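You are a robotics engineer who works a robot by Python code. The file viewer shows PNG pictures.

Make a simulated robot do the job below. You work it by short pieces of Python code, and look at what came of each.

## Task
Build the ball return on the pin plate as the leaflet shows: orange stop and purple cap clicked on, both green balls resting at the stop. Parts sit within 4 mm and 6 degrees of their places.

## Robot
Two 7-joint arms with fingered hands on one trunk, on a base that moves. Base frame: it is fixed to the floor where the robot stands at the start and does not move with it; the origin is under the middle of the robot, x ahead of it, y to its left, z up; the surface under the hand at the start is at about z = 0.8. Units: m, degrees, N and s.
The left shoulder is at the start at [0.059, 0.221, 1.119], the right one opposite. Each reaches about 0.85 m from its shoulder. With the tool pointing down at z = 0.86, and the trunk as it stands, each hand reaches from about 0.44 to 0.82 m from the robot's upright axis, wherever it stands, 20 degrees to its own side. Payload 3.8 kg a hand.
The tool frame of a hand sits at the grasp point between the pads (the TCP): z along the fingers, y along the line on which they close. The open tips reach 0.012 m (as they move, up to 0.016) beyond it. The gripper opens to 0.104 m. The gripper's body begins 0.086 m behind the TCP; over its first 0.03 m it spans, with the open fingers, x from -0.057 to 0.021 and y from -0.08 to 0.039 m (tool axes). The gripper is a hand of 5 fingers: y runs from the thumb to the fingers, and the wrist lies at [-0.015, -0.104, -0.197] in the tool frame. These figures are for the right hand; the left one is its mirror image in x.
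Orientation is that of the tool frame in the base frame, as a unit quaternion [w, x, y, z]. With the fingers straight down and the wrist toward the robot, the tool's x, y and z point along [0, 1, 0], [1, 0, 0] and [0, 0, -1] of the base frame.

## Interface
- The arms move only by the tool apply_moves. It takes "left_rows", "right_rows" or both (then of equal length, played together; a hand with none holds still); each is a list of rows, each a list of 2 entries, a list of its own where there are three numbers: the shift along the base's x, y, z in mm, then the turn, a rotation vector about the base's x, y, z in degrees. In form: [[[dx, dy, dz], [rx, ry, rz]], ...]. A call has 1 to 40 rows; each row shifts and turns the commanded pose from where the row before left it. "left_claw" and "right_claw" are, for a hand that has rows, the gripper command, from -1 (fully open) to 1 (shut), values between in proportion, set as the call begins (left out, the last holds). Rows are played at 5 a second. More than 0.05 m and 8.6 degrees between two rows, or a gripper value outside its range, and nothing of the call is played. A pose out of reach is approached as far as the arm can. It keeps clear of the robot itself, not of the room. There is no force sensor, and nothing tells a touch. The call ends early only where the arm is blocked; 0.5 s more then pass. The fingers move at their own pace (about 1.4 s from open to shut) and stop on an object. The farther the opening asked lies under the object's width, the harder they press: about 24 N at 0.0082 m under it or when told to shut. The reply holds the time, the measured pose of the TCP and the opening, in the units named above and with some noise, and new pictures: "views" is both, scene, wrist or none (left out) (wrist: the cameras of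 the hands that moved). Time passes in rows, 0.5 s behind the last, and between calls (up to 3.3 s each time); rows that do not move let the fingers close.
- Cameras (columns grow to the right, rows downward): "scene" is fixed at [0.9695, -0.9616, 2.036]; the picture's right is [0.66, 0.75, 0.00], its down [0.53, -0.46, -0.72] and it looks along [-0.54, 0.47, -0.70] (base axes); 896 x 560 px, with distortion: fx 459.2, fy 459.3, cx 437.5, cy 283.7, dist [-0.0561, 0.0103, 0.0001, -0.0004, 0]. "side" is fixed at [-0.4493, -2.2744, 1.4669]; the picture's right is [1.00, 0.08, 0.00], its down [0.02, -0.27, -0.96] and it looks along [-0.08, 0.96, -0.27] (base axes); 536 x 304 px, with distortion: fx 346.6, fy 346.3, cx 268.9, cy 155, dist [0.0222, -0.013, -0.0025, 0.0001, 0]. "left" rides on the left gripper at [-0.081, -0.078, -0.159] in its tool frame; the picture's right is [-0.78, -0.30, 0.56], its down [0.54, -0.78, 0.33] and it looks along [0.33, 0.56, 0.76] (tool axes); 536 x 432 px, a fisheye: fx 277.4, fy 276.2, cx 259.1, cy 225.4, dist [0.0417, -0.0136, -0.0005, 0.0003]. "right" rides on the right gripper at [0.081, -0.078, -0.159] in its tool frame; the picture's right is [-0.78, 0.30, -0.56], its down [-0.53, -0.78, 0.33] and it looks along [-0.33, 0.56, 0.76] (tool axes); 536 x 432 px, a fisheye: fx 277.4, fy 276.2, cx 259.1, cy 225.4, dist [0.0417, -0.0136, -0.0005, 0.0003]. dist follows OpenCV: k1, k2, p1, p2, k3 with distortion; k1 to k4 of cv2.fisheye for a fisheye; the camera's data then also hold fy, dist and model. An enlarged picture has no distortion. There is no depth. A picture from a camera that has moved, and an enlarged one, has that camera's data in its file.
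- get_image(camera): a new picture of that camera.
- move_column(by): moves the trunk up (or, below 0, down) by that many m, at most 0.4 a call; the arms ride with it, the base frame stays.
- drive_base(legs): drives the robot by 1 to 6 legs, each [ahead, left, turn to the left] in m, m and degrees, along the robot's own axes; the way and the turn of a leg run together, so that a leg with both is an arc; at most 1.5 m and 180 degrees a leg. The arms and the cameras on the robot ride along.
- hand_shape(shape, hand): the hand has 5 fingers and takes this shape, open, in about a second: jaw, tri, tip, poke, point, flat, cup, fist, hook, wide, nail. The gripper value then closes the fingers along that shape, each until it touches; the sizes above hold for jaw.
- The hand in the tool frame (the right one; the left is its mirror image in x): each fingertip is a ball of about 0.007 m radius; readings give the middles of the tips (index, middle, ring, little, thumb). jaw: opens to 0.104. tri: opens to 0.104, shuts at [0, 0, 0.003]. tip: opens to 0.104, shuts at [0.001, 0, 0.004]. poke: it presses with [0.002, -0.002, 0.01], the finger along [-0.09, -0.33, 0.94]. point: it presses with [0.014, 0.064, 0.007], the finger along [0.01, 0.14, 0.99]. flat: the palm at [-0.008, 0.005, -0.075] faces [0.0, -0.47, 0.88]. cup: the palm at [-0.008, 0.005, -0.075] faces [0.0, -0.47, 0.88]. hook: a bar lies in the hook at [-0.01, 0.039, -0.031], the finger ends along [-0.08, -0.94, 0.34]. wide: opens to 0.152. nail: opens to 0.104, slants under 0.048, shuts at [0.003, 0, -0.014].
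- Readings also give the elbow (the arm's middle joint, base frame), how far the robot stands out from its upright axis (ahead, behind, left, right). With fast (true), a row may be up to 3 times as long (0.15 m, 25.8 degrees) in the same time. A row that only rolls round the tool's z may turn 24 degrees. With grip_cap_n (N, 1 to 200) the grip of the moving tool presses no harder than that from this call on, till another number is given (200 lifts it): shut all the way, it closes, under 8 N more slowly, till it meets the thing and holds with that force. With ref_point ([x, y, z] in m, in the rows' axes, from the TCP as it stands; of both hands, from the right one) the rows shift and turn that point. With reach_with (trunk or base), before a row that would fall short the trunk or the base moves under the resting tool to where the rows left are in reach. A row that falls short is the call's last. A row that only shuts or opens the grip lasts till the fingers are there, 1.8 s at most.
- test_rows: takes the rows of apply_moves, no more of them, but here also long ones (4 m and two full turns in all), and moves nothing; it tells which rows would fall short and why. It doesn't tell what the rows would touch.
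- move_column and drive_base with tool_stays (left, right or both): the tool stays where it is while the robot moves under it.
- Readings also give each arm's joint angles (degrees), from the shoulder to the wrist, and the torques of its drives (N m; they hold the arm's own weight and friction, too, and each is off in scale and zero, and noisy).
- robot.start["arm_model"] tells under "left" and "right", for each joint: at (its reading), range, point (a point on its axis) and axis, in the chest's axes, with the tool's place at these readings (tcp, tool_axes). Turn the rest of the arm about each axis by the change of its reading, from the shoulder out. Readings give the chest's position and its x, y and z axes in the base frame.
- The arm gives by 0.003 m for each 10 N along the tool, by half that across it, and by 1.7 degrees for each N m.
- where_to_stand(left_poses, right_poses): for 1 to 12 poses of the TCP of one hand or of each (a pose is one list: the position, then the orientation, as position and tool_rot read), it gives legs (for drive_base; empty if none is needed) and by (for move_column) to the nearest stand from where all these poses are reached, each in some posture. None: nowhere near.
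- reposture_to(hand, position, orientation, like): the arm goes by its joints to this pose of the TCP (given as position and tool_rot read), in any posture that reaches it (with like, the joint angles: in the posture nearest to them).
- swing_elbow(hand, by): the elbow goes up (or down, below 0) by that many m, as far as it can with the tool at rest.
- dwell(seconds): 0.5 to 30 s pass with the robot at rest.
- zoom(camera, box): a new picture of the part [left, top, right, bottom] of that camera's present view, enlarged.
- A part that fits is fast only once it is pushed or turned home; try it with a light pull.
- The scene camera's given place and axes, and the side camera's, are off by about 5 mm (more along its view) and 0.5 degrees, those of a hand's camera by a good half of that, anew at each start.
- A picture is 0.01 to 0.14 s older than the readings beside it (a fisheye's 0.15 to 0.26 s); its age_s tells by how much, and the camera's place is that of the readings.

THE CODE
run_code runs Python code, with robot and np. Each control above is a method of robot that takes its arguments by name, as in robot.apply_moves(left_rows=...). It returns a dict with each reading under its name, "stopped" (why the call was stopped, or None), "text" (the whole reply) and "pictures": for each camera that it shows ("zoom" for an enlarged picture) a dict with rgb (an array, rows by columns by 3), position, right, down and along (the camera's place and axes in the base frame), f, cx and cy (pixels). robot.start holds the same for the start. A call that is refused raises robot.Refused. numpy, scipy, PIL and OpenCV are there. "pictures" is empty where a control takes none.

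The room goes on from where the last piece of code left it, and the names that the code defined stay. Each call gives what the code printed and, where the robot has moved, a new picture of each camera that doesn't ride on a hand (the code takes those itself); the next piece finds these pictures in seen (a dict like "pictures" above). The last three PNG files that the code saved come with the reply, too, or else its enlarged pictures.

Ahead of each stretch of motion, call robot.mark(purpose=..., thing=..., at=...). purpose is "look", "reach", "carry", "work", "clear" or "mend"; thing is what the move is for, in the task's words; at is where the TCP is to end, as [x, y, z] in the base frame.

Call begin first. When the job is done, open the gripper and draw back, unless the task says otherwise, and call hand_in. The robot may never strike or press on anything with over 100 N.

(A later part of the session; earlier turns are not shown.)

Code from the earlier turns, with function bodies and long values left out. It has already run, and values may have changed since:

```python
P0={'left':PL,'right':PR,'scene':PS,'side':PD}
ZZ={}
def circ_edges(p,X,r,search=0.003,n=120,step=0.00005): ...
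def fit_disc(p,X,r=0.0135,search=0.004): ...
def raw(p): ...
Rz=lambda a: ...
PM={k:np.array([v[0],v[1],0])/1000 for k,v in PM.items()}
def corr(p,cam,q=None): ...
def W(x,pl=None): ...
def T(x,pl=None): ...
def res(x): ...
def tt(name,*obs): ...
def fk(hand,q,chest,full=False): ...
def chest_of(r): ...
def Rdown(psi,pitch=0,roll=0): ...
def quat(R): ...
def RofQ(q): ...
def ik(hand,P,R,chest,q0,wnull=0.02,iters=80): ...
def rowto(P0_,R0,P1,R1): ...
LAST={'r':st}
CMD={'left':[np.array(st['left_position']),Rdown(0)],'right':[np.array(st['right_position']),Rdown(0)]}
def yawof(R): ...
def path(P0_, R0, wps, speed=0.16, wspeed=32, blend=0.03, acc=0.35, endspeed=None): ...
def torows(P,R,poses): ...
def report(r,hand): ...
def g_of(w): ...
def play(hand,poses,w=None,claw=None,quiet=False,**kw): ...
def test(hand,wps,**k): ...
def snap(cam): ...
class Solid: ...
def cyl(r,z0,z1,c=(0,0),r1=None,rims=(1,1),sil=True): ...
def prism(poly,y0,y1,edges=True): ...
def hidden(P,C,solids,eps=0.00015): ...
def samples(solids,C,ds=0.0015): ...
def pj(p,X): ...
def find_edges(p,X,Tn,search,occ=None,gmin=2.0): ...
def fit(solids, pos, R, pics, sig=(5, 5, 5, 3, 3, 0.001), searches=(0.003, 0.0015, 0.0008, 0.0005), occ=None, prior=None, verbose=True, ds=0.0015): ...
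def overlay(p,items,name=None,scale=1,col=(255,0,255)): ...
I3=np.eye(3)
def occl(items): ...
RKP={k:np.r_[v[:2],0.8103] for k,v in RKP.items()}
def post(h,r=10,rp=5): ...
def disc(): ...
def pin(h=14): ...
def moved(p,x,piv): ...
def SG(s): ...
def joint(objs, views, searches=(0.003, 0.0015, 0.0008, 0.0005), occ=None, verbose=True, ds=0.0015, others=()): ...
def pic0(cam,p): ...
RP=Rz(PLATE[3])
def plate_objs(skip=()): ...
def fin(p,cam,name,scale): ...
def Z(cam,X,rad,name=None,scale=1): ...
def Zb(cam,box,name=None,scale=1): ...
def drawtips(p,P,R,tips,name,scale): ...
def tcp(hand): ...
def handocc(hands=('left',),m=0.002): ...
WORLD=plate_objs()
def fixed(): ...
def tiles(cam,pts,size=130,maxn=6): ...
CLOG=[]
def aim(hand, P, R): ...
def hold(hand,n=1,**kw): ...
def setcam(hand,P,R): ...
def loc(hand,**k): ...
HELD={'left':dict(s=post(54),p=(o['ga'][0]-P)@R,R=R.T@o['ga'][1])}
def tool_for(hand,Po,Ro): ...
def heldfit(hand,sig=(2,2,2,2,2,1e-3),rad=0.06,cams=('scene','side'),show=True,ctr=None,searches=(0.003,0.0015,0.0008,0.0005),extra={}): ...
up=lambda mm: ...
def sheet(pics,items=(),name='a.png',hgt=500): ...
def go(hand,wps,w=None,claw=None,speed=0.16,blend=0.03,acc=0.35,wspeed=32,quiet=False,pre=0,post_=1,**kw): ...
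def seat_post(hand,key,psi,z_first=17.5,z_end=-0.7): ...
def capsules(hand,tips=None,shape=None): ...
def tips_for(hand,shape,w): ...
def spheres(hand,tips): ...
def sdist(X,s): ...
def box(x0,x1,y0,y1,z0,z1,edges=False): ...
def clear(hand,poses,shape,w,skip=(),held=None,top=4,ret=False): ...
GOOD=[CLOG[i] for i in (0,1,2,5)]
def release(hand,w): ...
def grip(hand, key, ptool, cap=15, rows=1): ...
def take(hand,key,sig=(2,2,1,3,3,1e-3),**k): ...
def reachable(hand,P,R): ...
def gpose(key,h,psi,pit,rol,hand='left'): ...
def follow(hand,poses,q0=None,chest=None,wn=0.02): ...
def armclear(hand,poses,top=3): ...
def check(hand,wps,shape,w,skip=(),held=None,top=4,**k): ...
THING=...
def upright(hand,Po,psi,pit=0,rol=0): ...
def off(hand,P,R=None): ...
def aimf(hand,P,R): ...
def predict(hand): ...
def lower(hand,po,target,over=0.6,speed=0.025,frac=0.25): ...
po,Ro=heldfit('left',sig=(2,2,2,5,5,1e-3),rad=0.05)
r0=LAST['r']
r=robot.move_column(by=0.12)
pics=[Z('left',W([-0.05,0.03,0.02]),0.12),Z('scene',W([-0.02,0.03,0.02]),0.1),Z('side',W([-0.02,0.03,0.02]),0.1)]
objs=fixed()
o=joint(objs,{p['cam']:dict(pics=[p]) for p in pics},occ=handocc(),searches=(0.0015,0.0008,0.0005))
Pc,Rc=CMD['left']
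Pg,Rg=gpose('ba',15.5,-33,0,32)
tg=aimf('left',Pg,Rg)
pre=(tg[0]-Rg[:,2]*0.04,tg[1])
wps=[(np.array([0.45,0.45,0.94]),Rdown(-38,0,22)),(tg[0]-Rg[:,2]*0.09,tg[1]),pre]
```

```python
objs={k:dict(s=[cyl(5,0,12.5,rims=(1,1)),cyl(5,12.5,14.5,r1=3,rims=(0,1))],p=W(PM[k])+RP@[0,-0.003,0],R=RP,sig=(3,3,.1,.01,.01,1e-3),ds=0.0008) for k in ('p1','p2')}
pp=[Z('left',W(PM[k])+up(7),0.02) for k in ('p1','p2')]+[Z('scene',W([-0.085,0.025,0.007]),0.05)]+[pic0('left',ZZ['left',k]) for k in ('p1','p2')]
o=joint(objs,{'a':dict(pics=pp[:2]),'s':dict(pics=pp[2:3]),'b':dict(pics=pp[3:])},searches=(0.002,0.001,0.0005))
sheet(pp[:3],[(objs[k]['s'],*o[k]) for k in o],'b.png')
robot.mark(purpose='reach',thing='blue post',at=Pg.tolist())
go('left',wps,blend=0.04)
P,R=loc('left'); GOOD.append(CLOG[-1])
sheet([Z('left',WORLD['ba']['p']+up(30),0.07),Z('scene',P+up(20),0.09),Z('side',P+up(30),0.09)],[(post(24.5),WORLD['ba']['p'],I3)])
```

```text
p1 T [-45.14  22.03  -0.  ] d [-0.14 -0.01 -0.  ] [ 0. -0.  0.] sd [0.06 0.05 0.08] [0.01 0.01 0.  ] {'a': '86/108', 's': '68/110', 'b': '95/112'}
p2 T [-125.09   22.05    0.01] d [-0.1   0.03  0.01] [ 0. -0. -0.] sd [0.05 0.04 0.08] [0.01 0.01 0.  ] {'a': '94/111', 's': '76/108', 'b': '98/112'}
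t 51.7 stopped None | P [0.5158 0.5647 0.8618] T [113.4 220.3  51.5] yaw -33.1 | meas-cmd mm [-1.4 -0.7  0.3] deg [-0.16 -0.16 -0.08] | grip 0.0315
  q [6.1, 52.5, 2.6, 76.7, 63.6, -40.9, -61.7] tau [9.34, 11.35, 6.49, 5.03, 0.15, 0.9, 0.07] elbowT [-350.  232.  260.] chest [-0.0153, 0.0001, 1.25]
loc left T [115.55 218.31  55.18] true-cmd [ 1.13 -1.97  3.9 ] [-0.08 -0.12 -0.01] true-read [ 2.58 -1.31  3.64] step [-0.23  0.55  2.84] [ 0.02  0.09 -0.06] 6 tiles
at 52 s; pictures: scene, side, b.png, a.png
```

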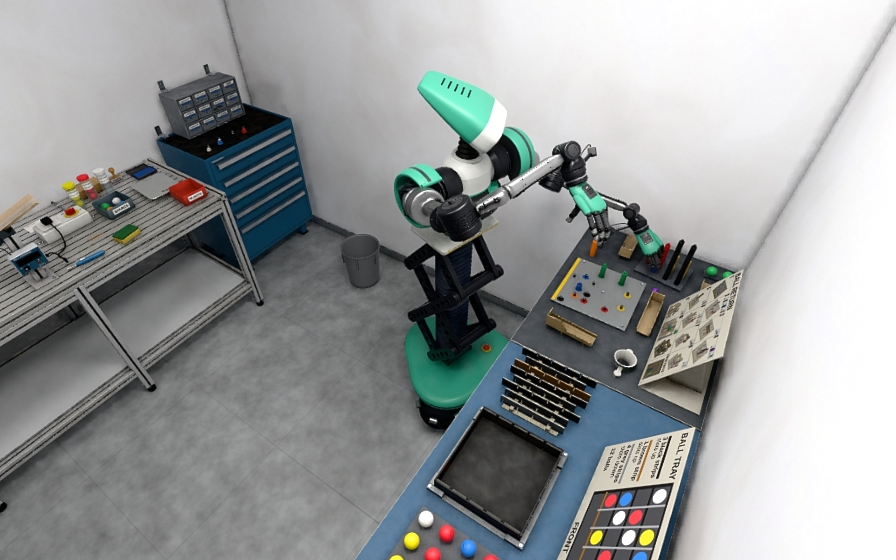

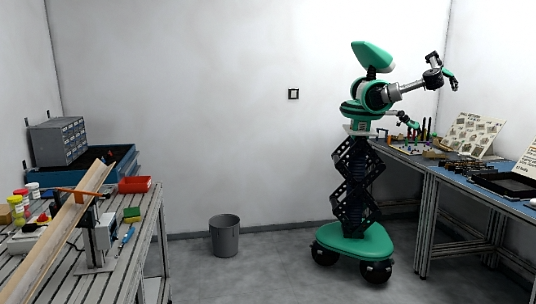

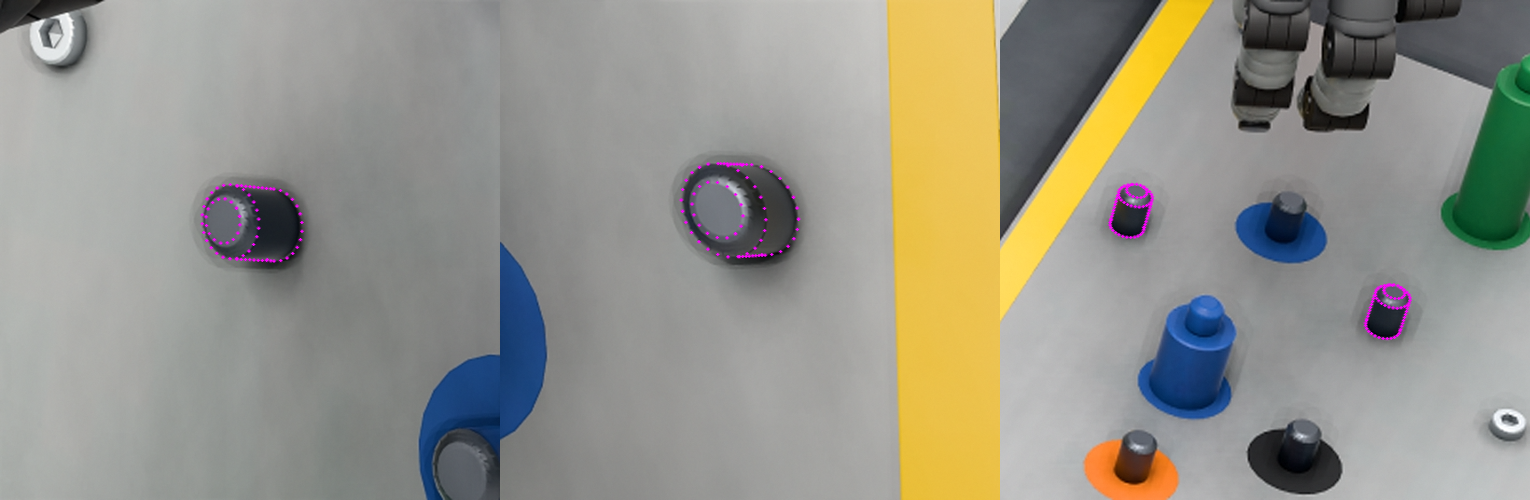

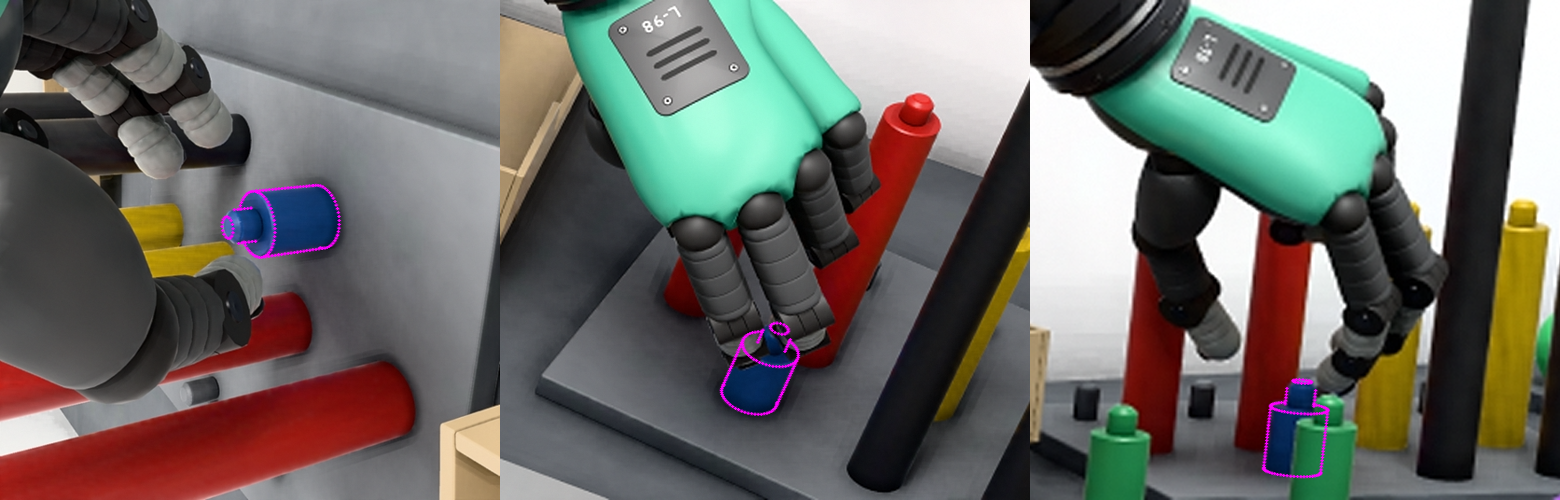

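```python
PM['p1']=np.array([-0.045,0.022,0]);PM['p2']=np.array([-0.125,0.022,0])
for k in ('p1','p2'): WORLD['pin_'+k]['p']=W(PM[k])
print(P0['left']['age_s'])
r=robot.dwell(seconds=0.5); LAST['r']=r; report(r,'left')
P,R=loc('left'); GOOD[-1]=CLOG[-1]
tips=np.array(LAST['r']['left_fingertips'])
drawtips(Z('scene',P,0.04),P,R,tips[[0,1,4]],'a.png',1.2);drawtips(Z('side',P,0.04),P,R,tips[[0,1,4]],'b.png',2)
```

```text
0.221
t 52.2 stopped None | P [0.5158 0.5645 0.8619] T [113.4 220.1  51.6] yaw -33.1 | meas-cmd mm [-1.4 -0.9  0.4] deg [ 0.   -0.24 -0.02] | grip 0.0315
  q [6.0, 52.5, 2.7, 76.8, 63.5, -40.8, -61.6] tau [8.35, 11.25, 6.68, 4.78, 0.25, 0.85, 0.03] elbowT [-350.  232.  260.] chest [-0.0153, 0.0001, 1.25]
loc left T [115.71 218.64  52.79] true-cmd [ 1.2  -1.61  1.51] [-0.05 -0.25  0.02] true-read [ 2.65 -0.76  1.15] step [ 0.01  0.21 -1.61] [ 0.03 -0.13  0.03] 5 tiles
at 52 s; pictures: scene, side, a.png, b.png
```

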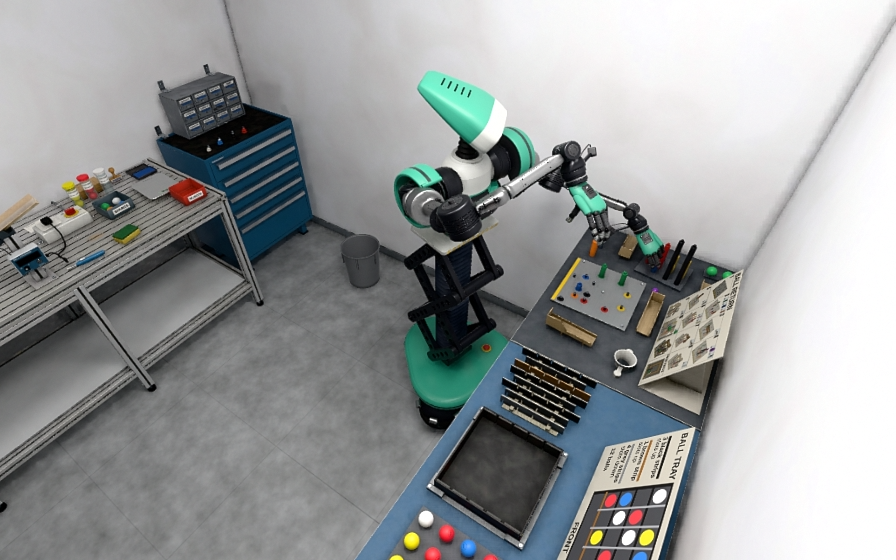

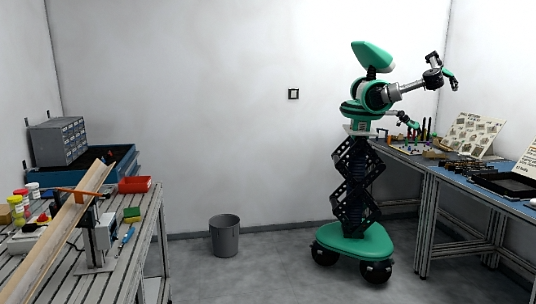

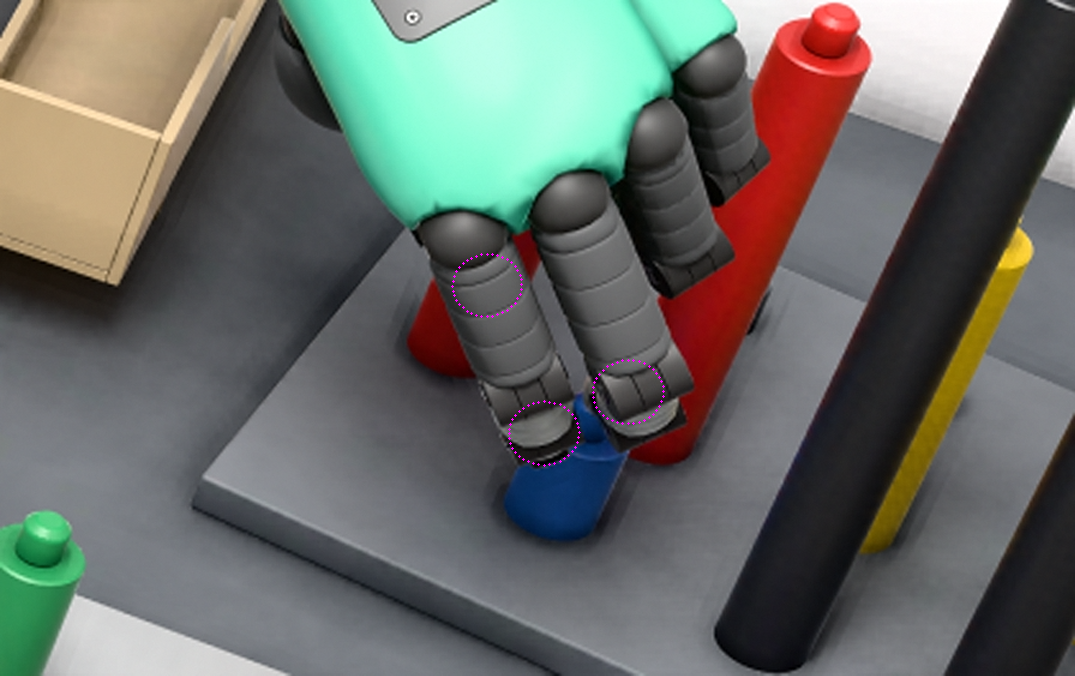

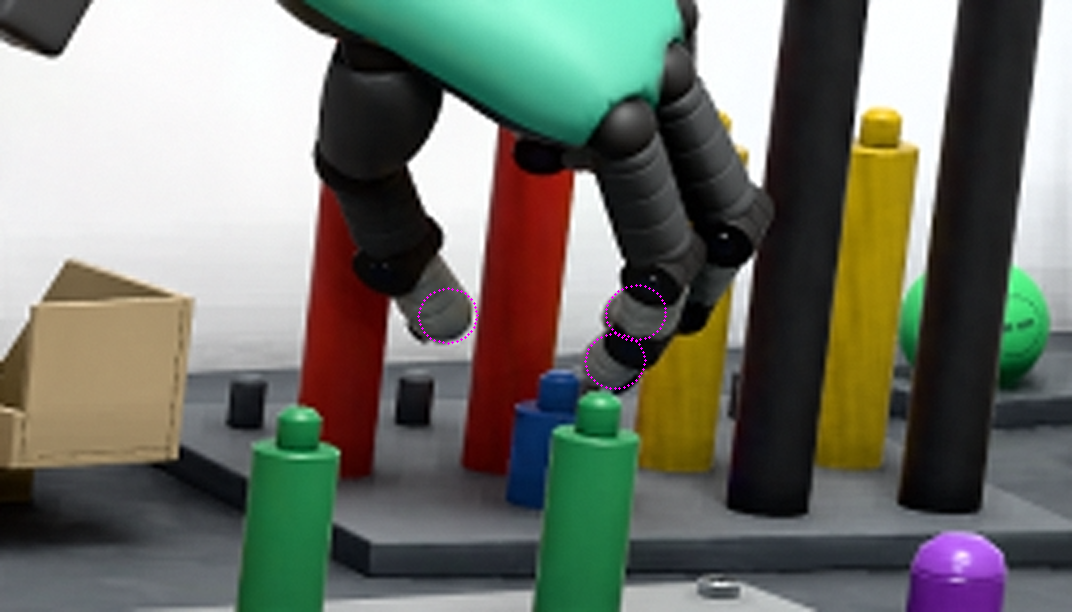

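```python
def settle(hand):
    r=robot.dwell(seconds=0.5); LAST['r']=r
def meas(hand,good=True,wait=True):
    if wait: settle(hand)
    P,R=loc(hand)
    if good: GOOD.append(CLOG[-1])
    return P,R
# drop the entries that were taken from lagging pictures
GOOD[:]=[c for c in GOOD if (c[1]-c[5])[2]<0.0013]
Pg,Rg=gpose('ba',15.5,-33,0,32); tg=aim('left',Pg,Rg)
clear('left',[(P,R),(Pg,Rg)],'tri',0.0305,top=6)
go('left',[tg],speed=0.05,acc=0.15,post_=0)
P,R=meas('left'); e=(Pg-P)@R*1000; print('err in tool',e.round(1))
sheet([Z('left',WORLD['ba']['p']+up(30),0.07),Z('scene',P+up(40),0.09),Z('side',P+up(40),0.09)],[(WORLD[k]['s'],WORLD[k]['p'],I3) for k in ('ba','ra','rb','ka')])
```

```text
clear: hand-rack 3.2 @1.00 [-9, 22, 3]; hand-ba 4.5 @0.80 [9, 22, 4]; hand-ra 6.6 @1.00 [5, -32, -16]; hand-ka 7.0 @1.00 [14, 34, -9]; hand-rb 11.7 @1.00 [41, -4, -43]; hand-table 13.2 @1.00 [-9, 22, 3]
t 53.6 stopped None | P [0.528  0.5816 0.8284] T [129.6 233.4  18.1] yaw -33.0 | meas-cmd mm [-1.1  0.4  1.6] deg [-0.06 -0.09 -0.03] | grip 0.0315
  q [13.9, 48.6, -1.3, 64.5, 67.5, -38.5, -72.5] tau [9.48, 11.16, 6.0, 5.34, 0.27, 0.89, 0.05] elbowT [-329.  210.  253.] chest [-0.0152, -0.0, 1.25]
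loc left T [131.7  230.95  18.17] true-cmd [ 1.55 -1.4   1.63] [-0.09 -0.22 -0.06] true-read [ 2.64 -1.68 -0.17] step [ 0.04 -0.82 -2.48] [-0.03  0.04 -0.08] 3 tiles
err in tool [-0.4 -0.2 -0.1]
at 54 s; pictures: scene, side, a.png
```

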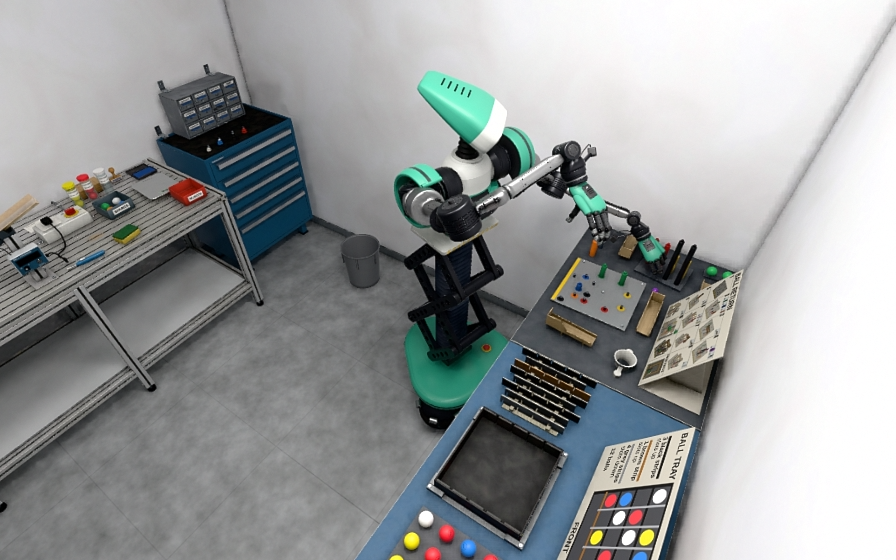

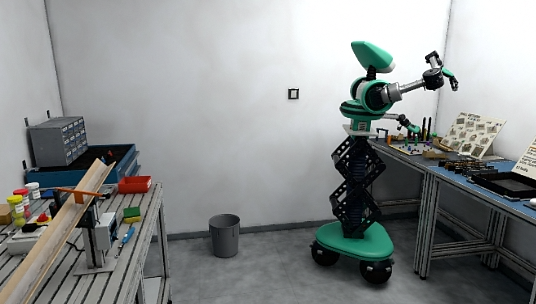

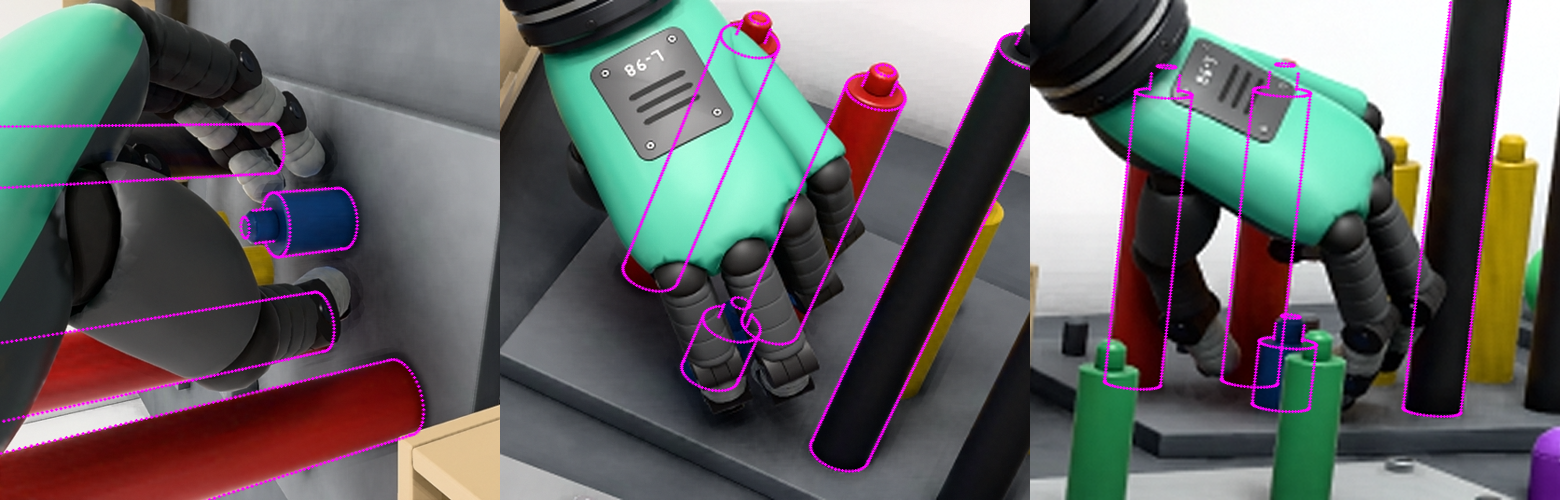

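```python
r=hold('left',1,claw=1,grip_cap_n=12); print(r['left_fingertips'])
po,Ro=take('left','ba',sig=(2,2,1,6,6,1e-3),rad=0.05)
Pc,Rc=CMD['left']
tgt=aimf('left',*upright('left',W(PM['b2'])+up(21),-33,0,32))
wps=[(Pc-Rc[:,2]*0.04,Rc),(Pc-Rc[:,2]*0.115,Rc),(np.array([0.44,0.43,0.925]),Rc),(tgt[0]+up(50),tgt[1]),tgt]
check('left',wps,'tri',0.013,held=HELD['left'],blend=0.04,top=8)
```

```text
t 55.4 stopped None | P [0.5279 0.5816 0.8287] T [129.5 233.4  18.4] yaw -33.0 | meas-cmd mm [-1.2  0.4  1.9] deg [-0.06 -0.09 -0.03] | grip 0.0156
  q [13.8, 48.6, -1.3, 64.6, 67.4, -38.4, -72.3] tau [9.73, 11.25, 5.65, 4.66, 0.31, 0.84, -0.06] elbowT [-331.  211.  252.] chest [-0.0153, -0.0, 1.25]
[[-0.0093, 0.0119, 0.0037], [0.0094, 0.0109, 0.0029], [0.0255, -0.0071, -0.0563], [0.0361, -0.0077, -0.0625], [-0.0004, -0.0172, 0.0017]]
loc left T [131.87 231.01  18.39] true-cmd [ 1.7  -1.29  1.86] [-0.15 -0.09 -0.15] true-read [ 2.89 -1.68 -0.05] step [ 0.29 -0.19 -0.87] [-0.06  0.13 -0.1 ] 3 tiles
held T [131.7  234.41   0.63] d [-2.1   2.65  0.63] [ 8.76  2.02 -0.  ] sd [0.76 0.34 0.35] [0.71 1.18 0.  ] {'left': '30/41', 'side': '8/42'}
held in tool [-7.56 -2.63 16.21] tilt(T) [-0.35 -8.95] yawT -15.06
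clear: part-rack -2.8 @0.00 [-13, 6, 15]; hand-rack 1.6 @0.00 [-9, 14, 3]; part-pin_b2 3.7 @1.00 [-10, 7, 16]; part-table 7.2 @0.00 [-13, 6, 15]; hand-rb 10.1 @0.00 [41, -4, -43]; hand-pin_b2 10.5 @1.00 [-9, 14, 3]; hand-ra 11.5 @0.00 [5, -24, -16]; hand-table 11.6 @0.00 [-9, 14, 3]
arm: [(41, 'gate0'), (70, 'ra'), (79, 'chuteA')] end q [-34.  29.  15. 127.  32. -42. -34.] elbowT [-535.  196.  220.] max err 0.0000 min margin 12
15 rows: every row is in reach
at 55 s; pictures: scene, side, a.png
```

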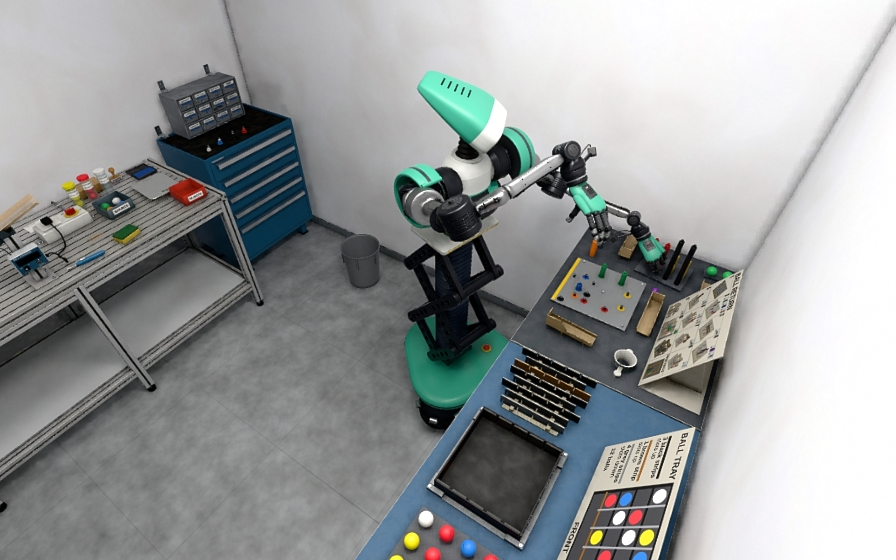

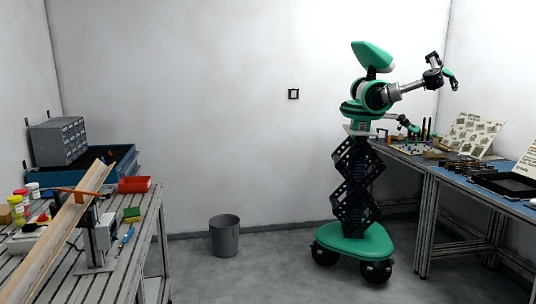

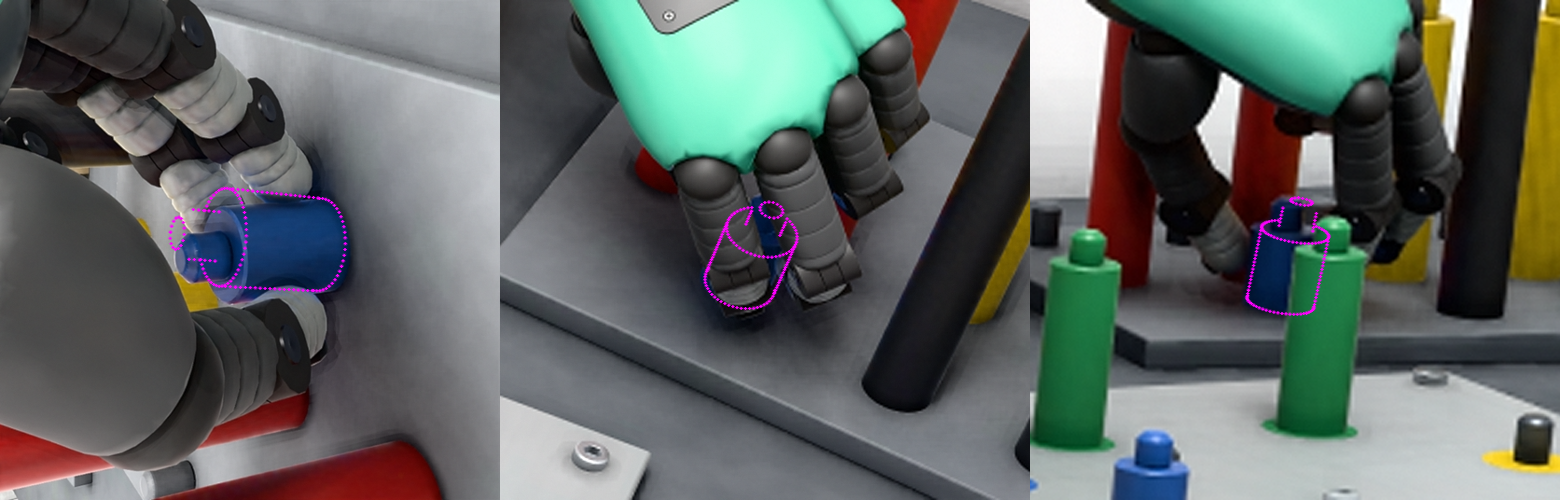

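```python
def score(solids,po,Ro,pics,oc,others):
    s=0;n=0
    for p in pics:
        Pm,Tn=samples(solids,(p['position']-po)@Ro,0.0015); X=Pm@Ro.T+po
        m=~oc(X,p['position'])&~occl(others)(X,p['position'])
        if m.sum()<3: continue
        ok,e,nn,ppm,wt=find_edges(p,X[m],Tn[m]@Ro.T,0.0008); r_=((pj(p,X[m])-e)*nn).sum(1)/ppm
        s+=(ok*wt*np.exp(-0.5*(r_/0.0003)**2)).sum(); n+=m.sum()
    return s,n
def heldfit(hand,sig=(2,2,2,2,2,1e-3),rad=0.06,cams=('scene','side'),show=True,ctr=None,searches=(0.003,0.0015,0.0008,0.0005),starts=((0,0,0),(0,-2.5,0),(0,2.5,0),(2.5,0,0),(-2.5,0,0),(0,0,2.5),(0,0,-2.5)),name='a.png'):
    P,R=tcp(hand); h=HELD[hand]; po=P+R@h['p']; Ro=R@h['R']
    V_=np.vstack([s.V for s in h['s']]); c=po+Ro@((V_.min(0)+V_.max(0))/2) if ctr is None else ctr
    pics=[Z(cm,c,rad) for cm in (hand,)+tuple(cams)]; oc=handocc(('left','right') if hand=='right' else (hand,))
    others=[(o['s'],o['p'],o['R']) for k,o in WORLD.items() if not o.get('flat')]; best=None
    for i,s0 in enumerate(starts):
        o=joint(dict(held=dict(s=h['s'],p=po+R@np.array(s0)/1000,R=Ro,sig=sig)),{p['cam']:dict(pics=[p]) for p in pics},occ=oc,searches=searches if i==0 else searches[1:],verbose=False,others=others)['held']
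        sc=score(h['s'],*o,pics,oc,others)
        if best is None or sc[0]>best[0][0]: best=(sc,o)
    o=joint(dict(held=dict(s=h['s'],p=best[1][0],R=best[1][1],sig=sig)),{p['cam']:dict(pics=[p]) for p in pics},occ=oc,searches=(0.0008,0.0005),others=others)
    po,Ro=o['held']; h['p']=(po-P)@R; h['R']=R.T@Ro
    print('held in tool',(h['p']*1000).round(2),'tilt(T)',np.degrees((RP.T@Ro)[:2,2]).round(2),'yawT %.2f'%np.degrees(np.arctan2((RP.T@Ro)[1,0],(RP.T@Ro)[0,0])),'score %.0f/%d'%best[0])
    if show: sheet(pics,[(h['s'],po,Ro)],name)
    return po,Ro
P,R=tcp('left'); HELD['left'].update(p=(RKP['ba']-P)@R+[0,-0.002,0],R=R.T@I3)
po,Ro=heldfit('left',sig=(2,2,1,5,5,1e-3),rad=0.04)
tgt=aimf('left',*upright('left',W(PM['b2'])+up(21),-33,0,32))
wps=[(Pc-Rc[:,2]*0.04,Rc),(Pc-Rc[:,2]*0.115,Rc),(np.array([0.44,0.43,0.925]),Rc),(tgt[0]+up(50),tgt[1]),tgt]
check('left',wps,'tri',0.013,held=HELD['left'],blend=0.04,top=8)
```

```text
held T [130.17 234.31   0.04] d [-0.01 -0.    0.01] [ 0.02 -0.   -0.  ] sd [0.29 0.21 0.2 ] [0.48 0.59 0.  ] {'left': '53/58', 'side': '23/57'}
held in tool [-8.9  -3.56 16.08] tilt(T) [ 0.59 -0.08] yawT -15.22 score 77/119
clear: part-rack -1.9 @0.00 [-4, 5, 19]; hand-rack 1.6 @0.00 [-9, 14, 3]; part-pin_b2 3.9 @1.00 [-11, 6, 15]; part-table 8.1 @0.00 [-4, 5, 19]; hand-pin_b2 10.1 @1.00 [-9, 14, 3]; hand-rb 10.1 @0.00 [41, -4, -43]; hand-ra 11.5 @0.00 [5, -24, -16]; hand-table 11.6 @0.00 [-9, 14, 3]
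arm: [(41, 'gate0'), (70, 'ra'), (79, 'chuteA')] end q [-32.  31.  10. 129.  17. -47. -26.] elbowT [-523.  200.  219.] max err 0.0000 min margin 10
15 rows: every row is in reach
at 55 s; pictures: scene, side, a.png
```

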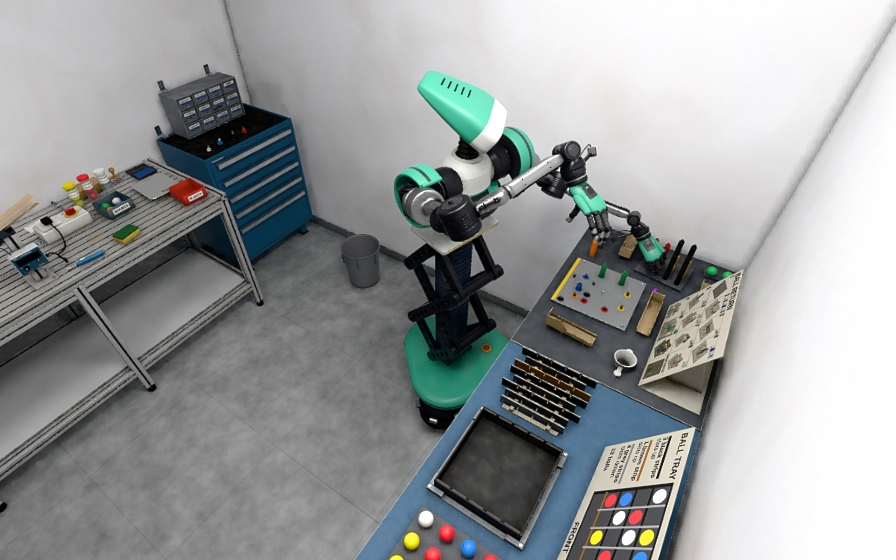

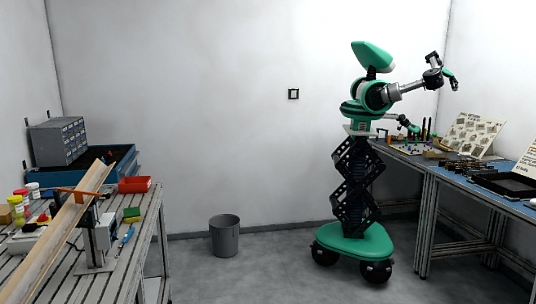

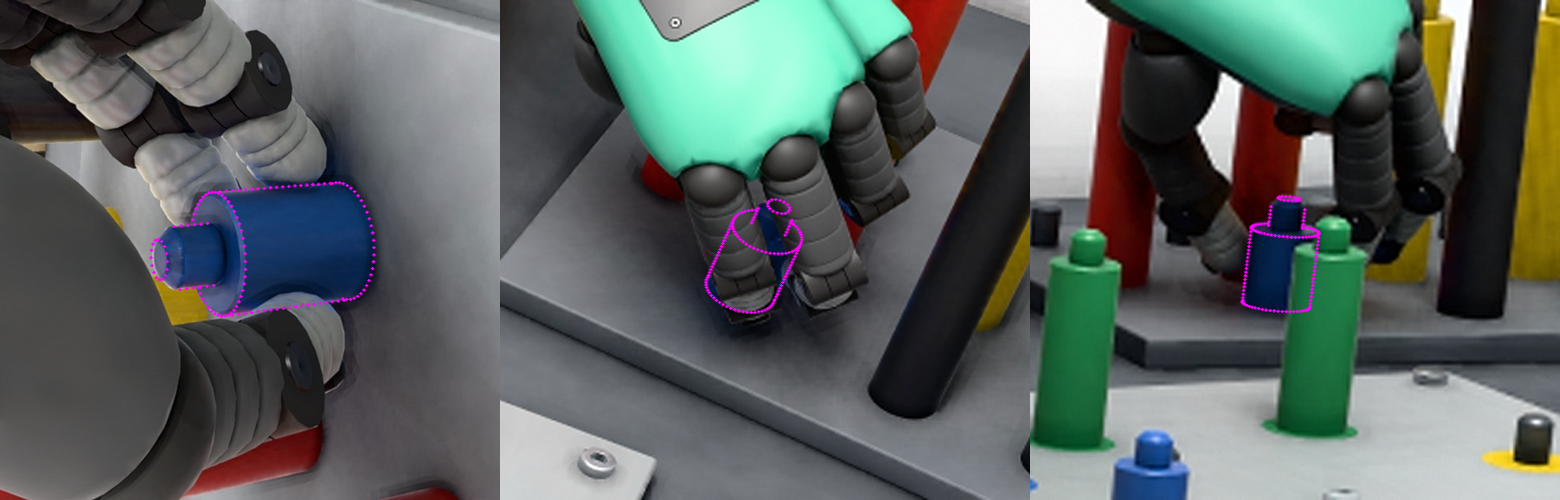

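```python
tgt=aimf('left',*upright('left',W(PM['b2'])+up(20),-33,0,32)); wps[-1]=tgt
robot.mark(purpose='carry',thing='blue post',at=tgt[0].tolist())
go('left',wps,blend=0.04,post_=0)
P,R=meas('left'); po,Ro=heldfit('left',sig=(2,2,2,5,5,1e-3),rad=0.045); print('off pin',(T(po)-PM['b2'])*1000)
```

```text
t 58.9 stopped None | P [0.3692 0.3421 0.8465] T [-86.5  43.9  36.2] yaw -33.0 | meas-cmd mm [-1.4 -1.4  0.8] deg [-0.04  0.2   0.03] | grip 0.0126
  q [-32.7, 33.9, 9.3, 129.1, 16.1, -46.9, -23.2] tau [2.28, 4.91, 4.97, 6.93, -0.09, 0.9, 0.0] elbowT [-518.  210.  223.] chest [-0.0156, 0.0003, 1.2481]
loc left T [-83.8   42.29  37.81] true-cmd [ 1.65 -2.26  2.41] [-0.06  0.26  0.01] true-read [ 3.02 -0.99  1.47] step [-0.07  0.43 -0.14] [ 0.1   0.18 -0.  ] 4 tiles
held T [-83.81  44.99  19.29] d [0.02 0.07 0.01] [ 0.21 -0.15 -0.  ] sd [0.27 0.23 0.14] [0.54 0.57 0.  ] {'left': '56/60', 'side': '43/65'}
held in tool [-8.35 -2.07 16.62] tilt(T) [-4.18 -3.62] yawT -15.17 score 95/131
off pin [ 1.1937 -0.0097 19.2862]
at 59 s; pictures: scene, side, a.png
```

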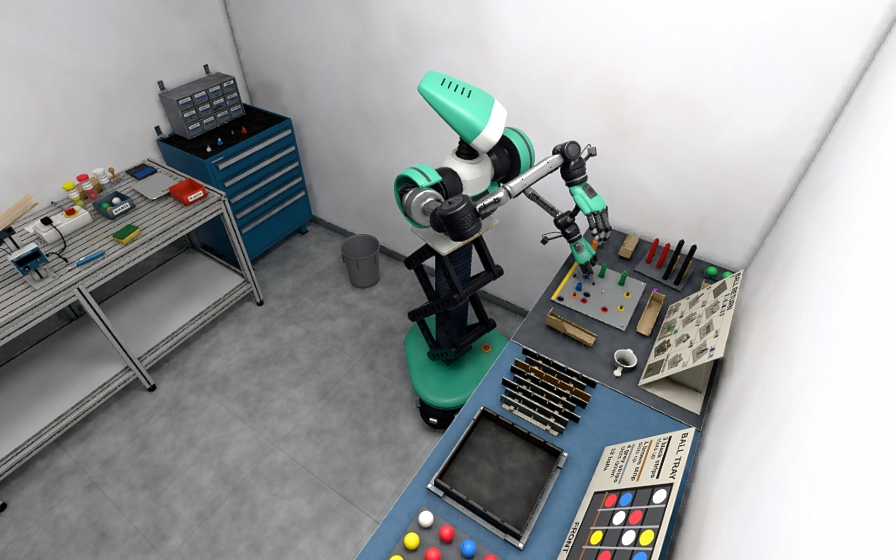

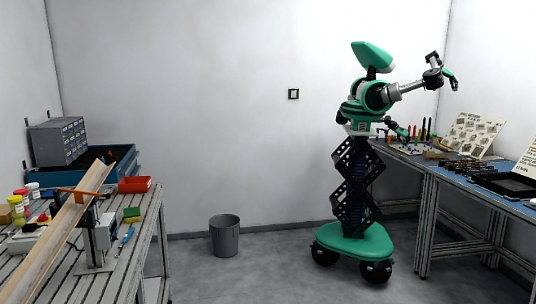

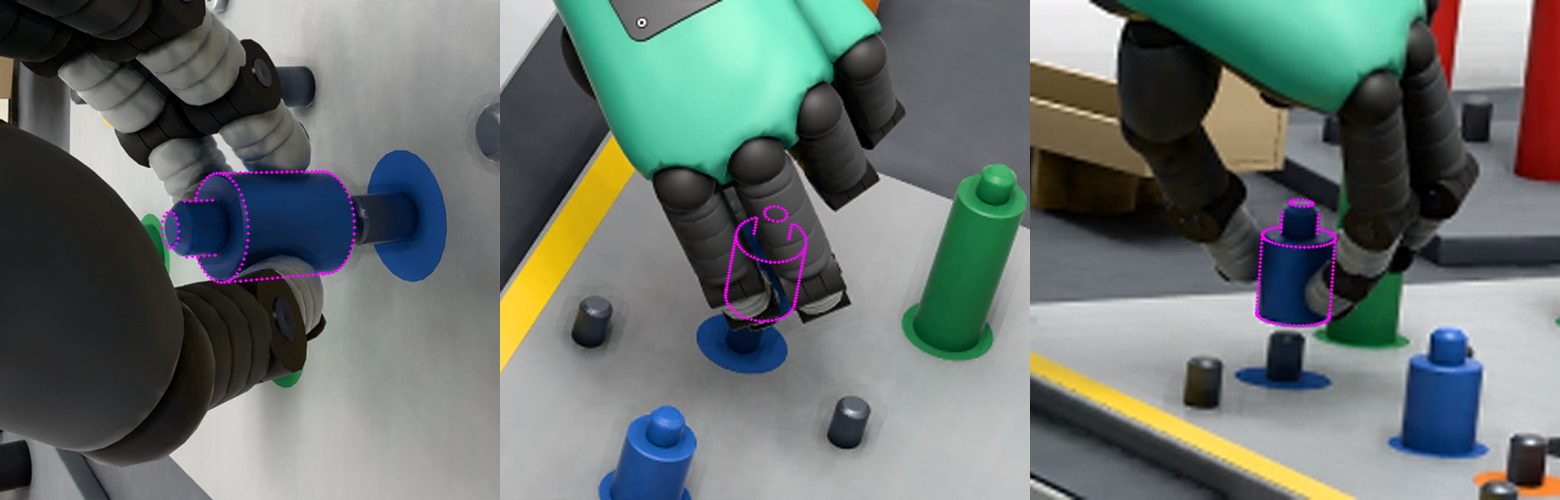

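```python
def seat_post(hand,key,psi,pit=0,rol=0,z_first=17,z_end=-0.7):
    a1=aim(hand,*upright(hand,W(PM[key])+up(z_first),psi,pit,rol)); a2=(a1[0]-up(z_first-z_end),a1[1])
    robot.mark(purpose='carry',thing=THING,at=a2[0].tolist())
    return go(hand,[a1,a2],speed=0.025,blend=0.002,acc=0.2,wspeed=12,post_=0)
seat_post('left','b2',-33,0,27)
P,R=meas('left',good=False); po,Ro=heldfit('left',sig=(1,1,1,2,2,1e-3),rad=0.045,starts=((0,0,0),),searches=(0.0015,0.0008,0.0005)); print('off pin',(T(po)-PM['b2'])*1000)
```

```text
t 61.1 stopped None | P [0.3703 0.344  0.8271] T [-84.9  45.5  16.8] yaw -33.1 | meas-cmd mm [-0.1 -0.7  1.3] deg [-0.01 -0.13 -0.05] | grip 0.0125
  q [-31.5, 36.4, 9.2, 125.0, 23.8, -45.5, -23.8] tau [3.04, 4.34, 4.02, 5.17, -0.22, 0.73, -0.01] elbowT [-508.  213.  230.] chest [-0.0156, 0.0002, 1.2481]
loc left T [-83.32  43.76  18.49] true-cmd [ 1.87 -1.91  2.99] [-0.07 -0.1   0.02] true-read [ 2.09 -1.14  1.65] step [-0.29  0.2   0.9 ] [-0.01 -0.36  0.01] 4 tiles
held T [-84.52  45.29   0.25] d [-0.01 -0.01  0.03] [ 0.   -0.04  0.  ] sd [0.39 0.27 0.18] [0.56 0.7  0.  ] {'left': '41/50', 'side': '28/53'}
held in tool [-8.12 -2.06 16.32] tilt(T) [-0.3  0.2] yawT -15.04 score 63/127
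off pin [0.482  0.2877 0.2451]
at 62 s; pictures: scene, side, a.png
```

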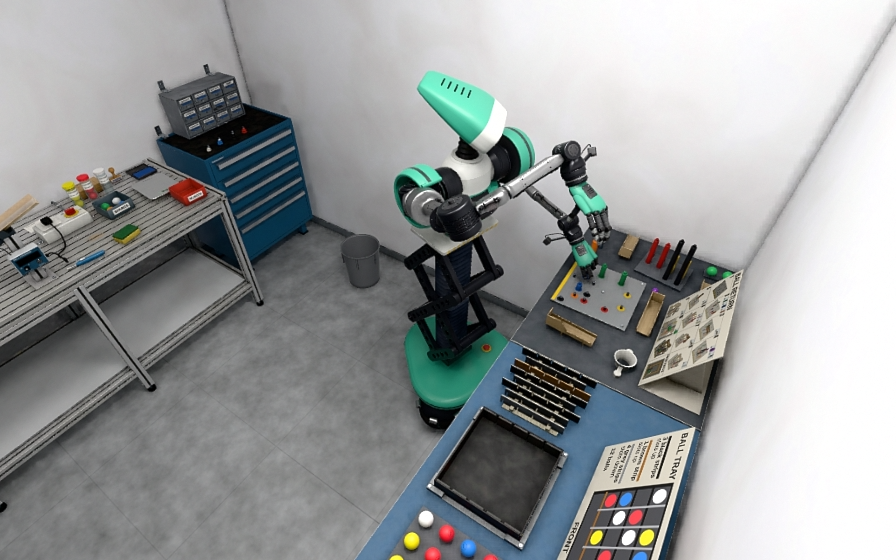

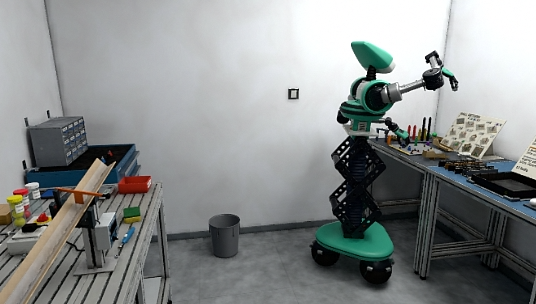

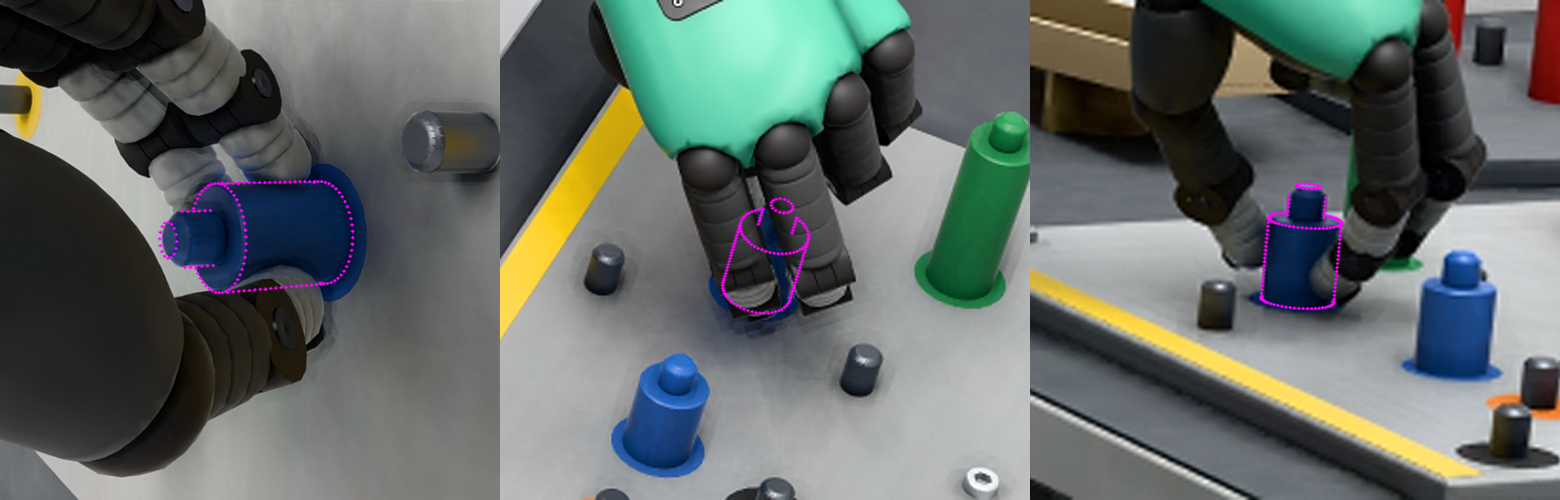

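```python
WORLD['B2']=dict(s=post(24.5),p=W(PM['b2']),R=I3); WORLD.pop('pin_b2')
ZT=0.8003
po_=np.array([0.2997,0.4894,ZT]); pics=[Z('scene',po_+up(35),0.05),Z('side',po_+up(35),0.05)]
for r_,h_ in ((11,71),(11.5,71),(12,71),(12.5,71),(12,70),(12,72)):
    print(r_,h_,end=' '); o=joint({'o':dict(s=[cyl(r_,0,h_)],p=po_,R=I3,sig=(3,3,.3,.1,.1,1e-3))},{p['cam']:dict(pics=[p]) for p in pics})
Z('side',W([-0.12,0.28,0.045]),0.075,'b.png',2.5); Z('scene',W([-0.12,0.28,0.045]),0.075,'c.png',1.3)
sheet(pics,[([cyl(12,0,71)],*o['o'])])
```

```text
11 71 o T [-115.17  204.04  -10.  ] d [-0.2  -0.34 -0.03] [ 0. -0.  0.] sd [0.1  0.21 0.17] [0.1  0.09 0.  ] {'scene': '44/70', 'side': '61/114'}
11.5 71 o T [-114.63  203.99   -9.95] d [ 0.32 -0.24  0.02] [-0. -0.  0.] sd [0.11 0.21 0.16] [0.1  0.09 0.  ] {'scene': '46/61', 'side': '64/167'}
12 71 o T [-114.22  204.11   -9.77] d [ 0.69 -0.02  0.19] [-0.01  0.02  0.  ] sd [0.09 0.17 0.13] [0.1  0.08 0.  ] {'scene': '79/89', 'side': '99/169'}
12.5 71 o T [-114.82  204.29   -9.71] d [ 0.07 -0.01  0.25] [-0.01  0.    0.  ] sd [0.09 0.19 0.15] [0.1  0.09 0.  ] {'scene': '41/63', 'side': '80/165'}
12 70 o T [-114.23  204.14   -9.95] d [ 0.67 -0.    0.01] [-0.01  0.02  0.  ] sd [0.09 0.17 0.21] [0.1  0.09 0.  ] {'scene': '59/90', 'side': '97/169'}
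12 72 o T [-114.21  203.75  -10.3 ] d [ 0.79 -0.37 -0.33] [ 0.01  0.02 -0.  ] sd [0.09 0.17 0.12] [0.1  0.09 0.  ] {'scene': '80/92', 'side': '114/171'}
at 62 s; pictures: b.png, c.png, a.png
```

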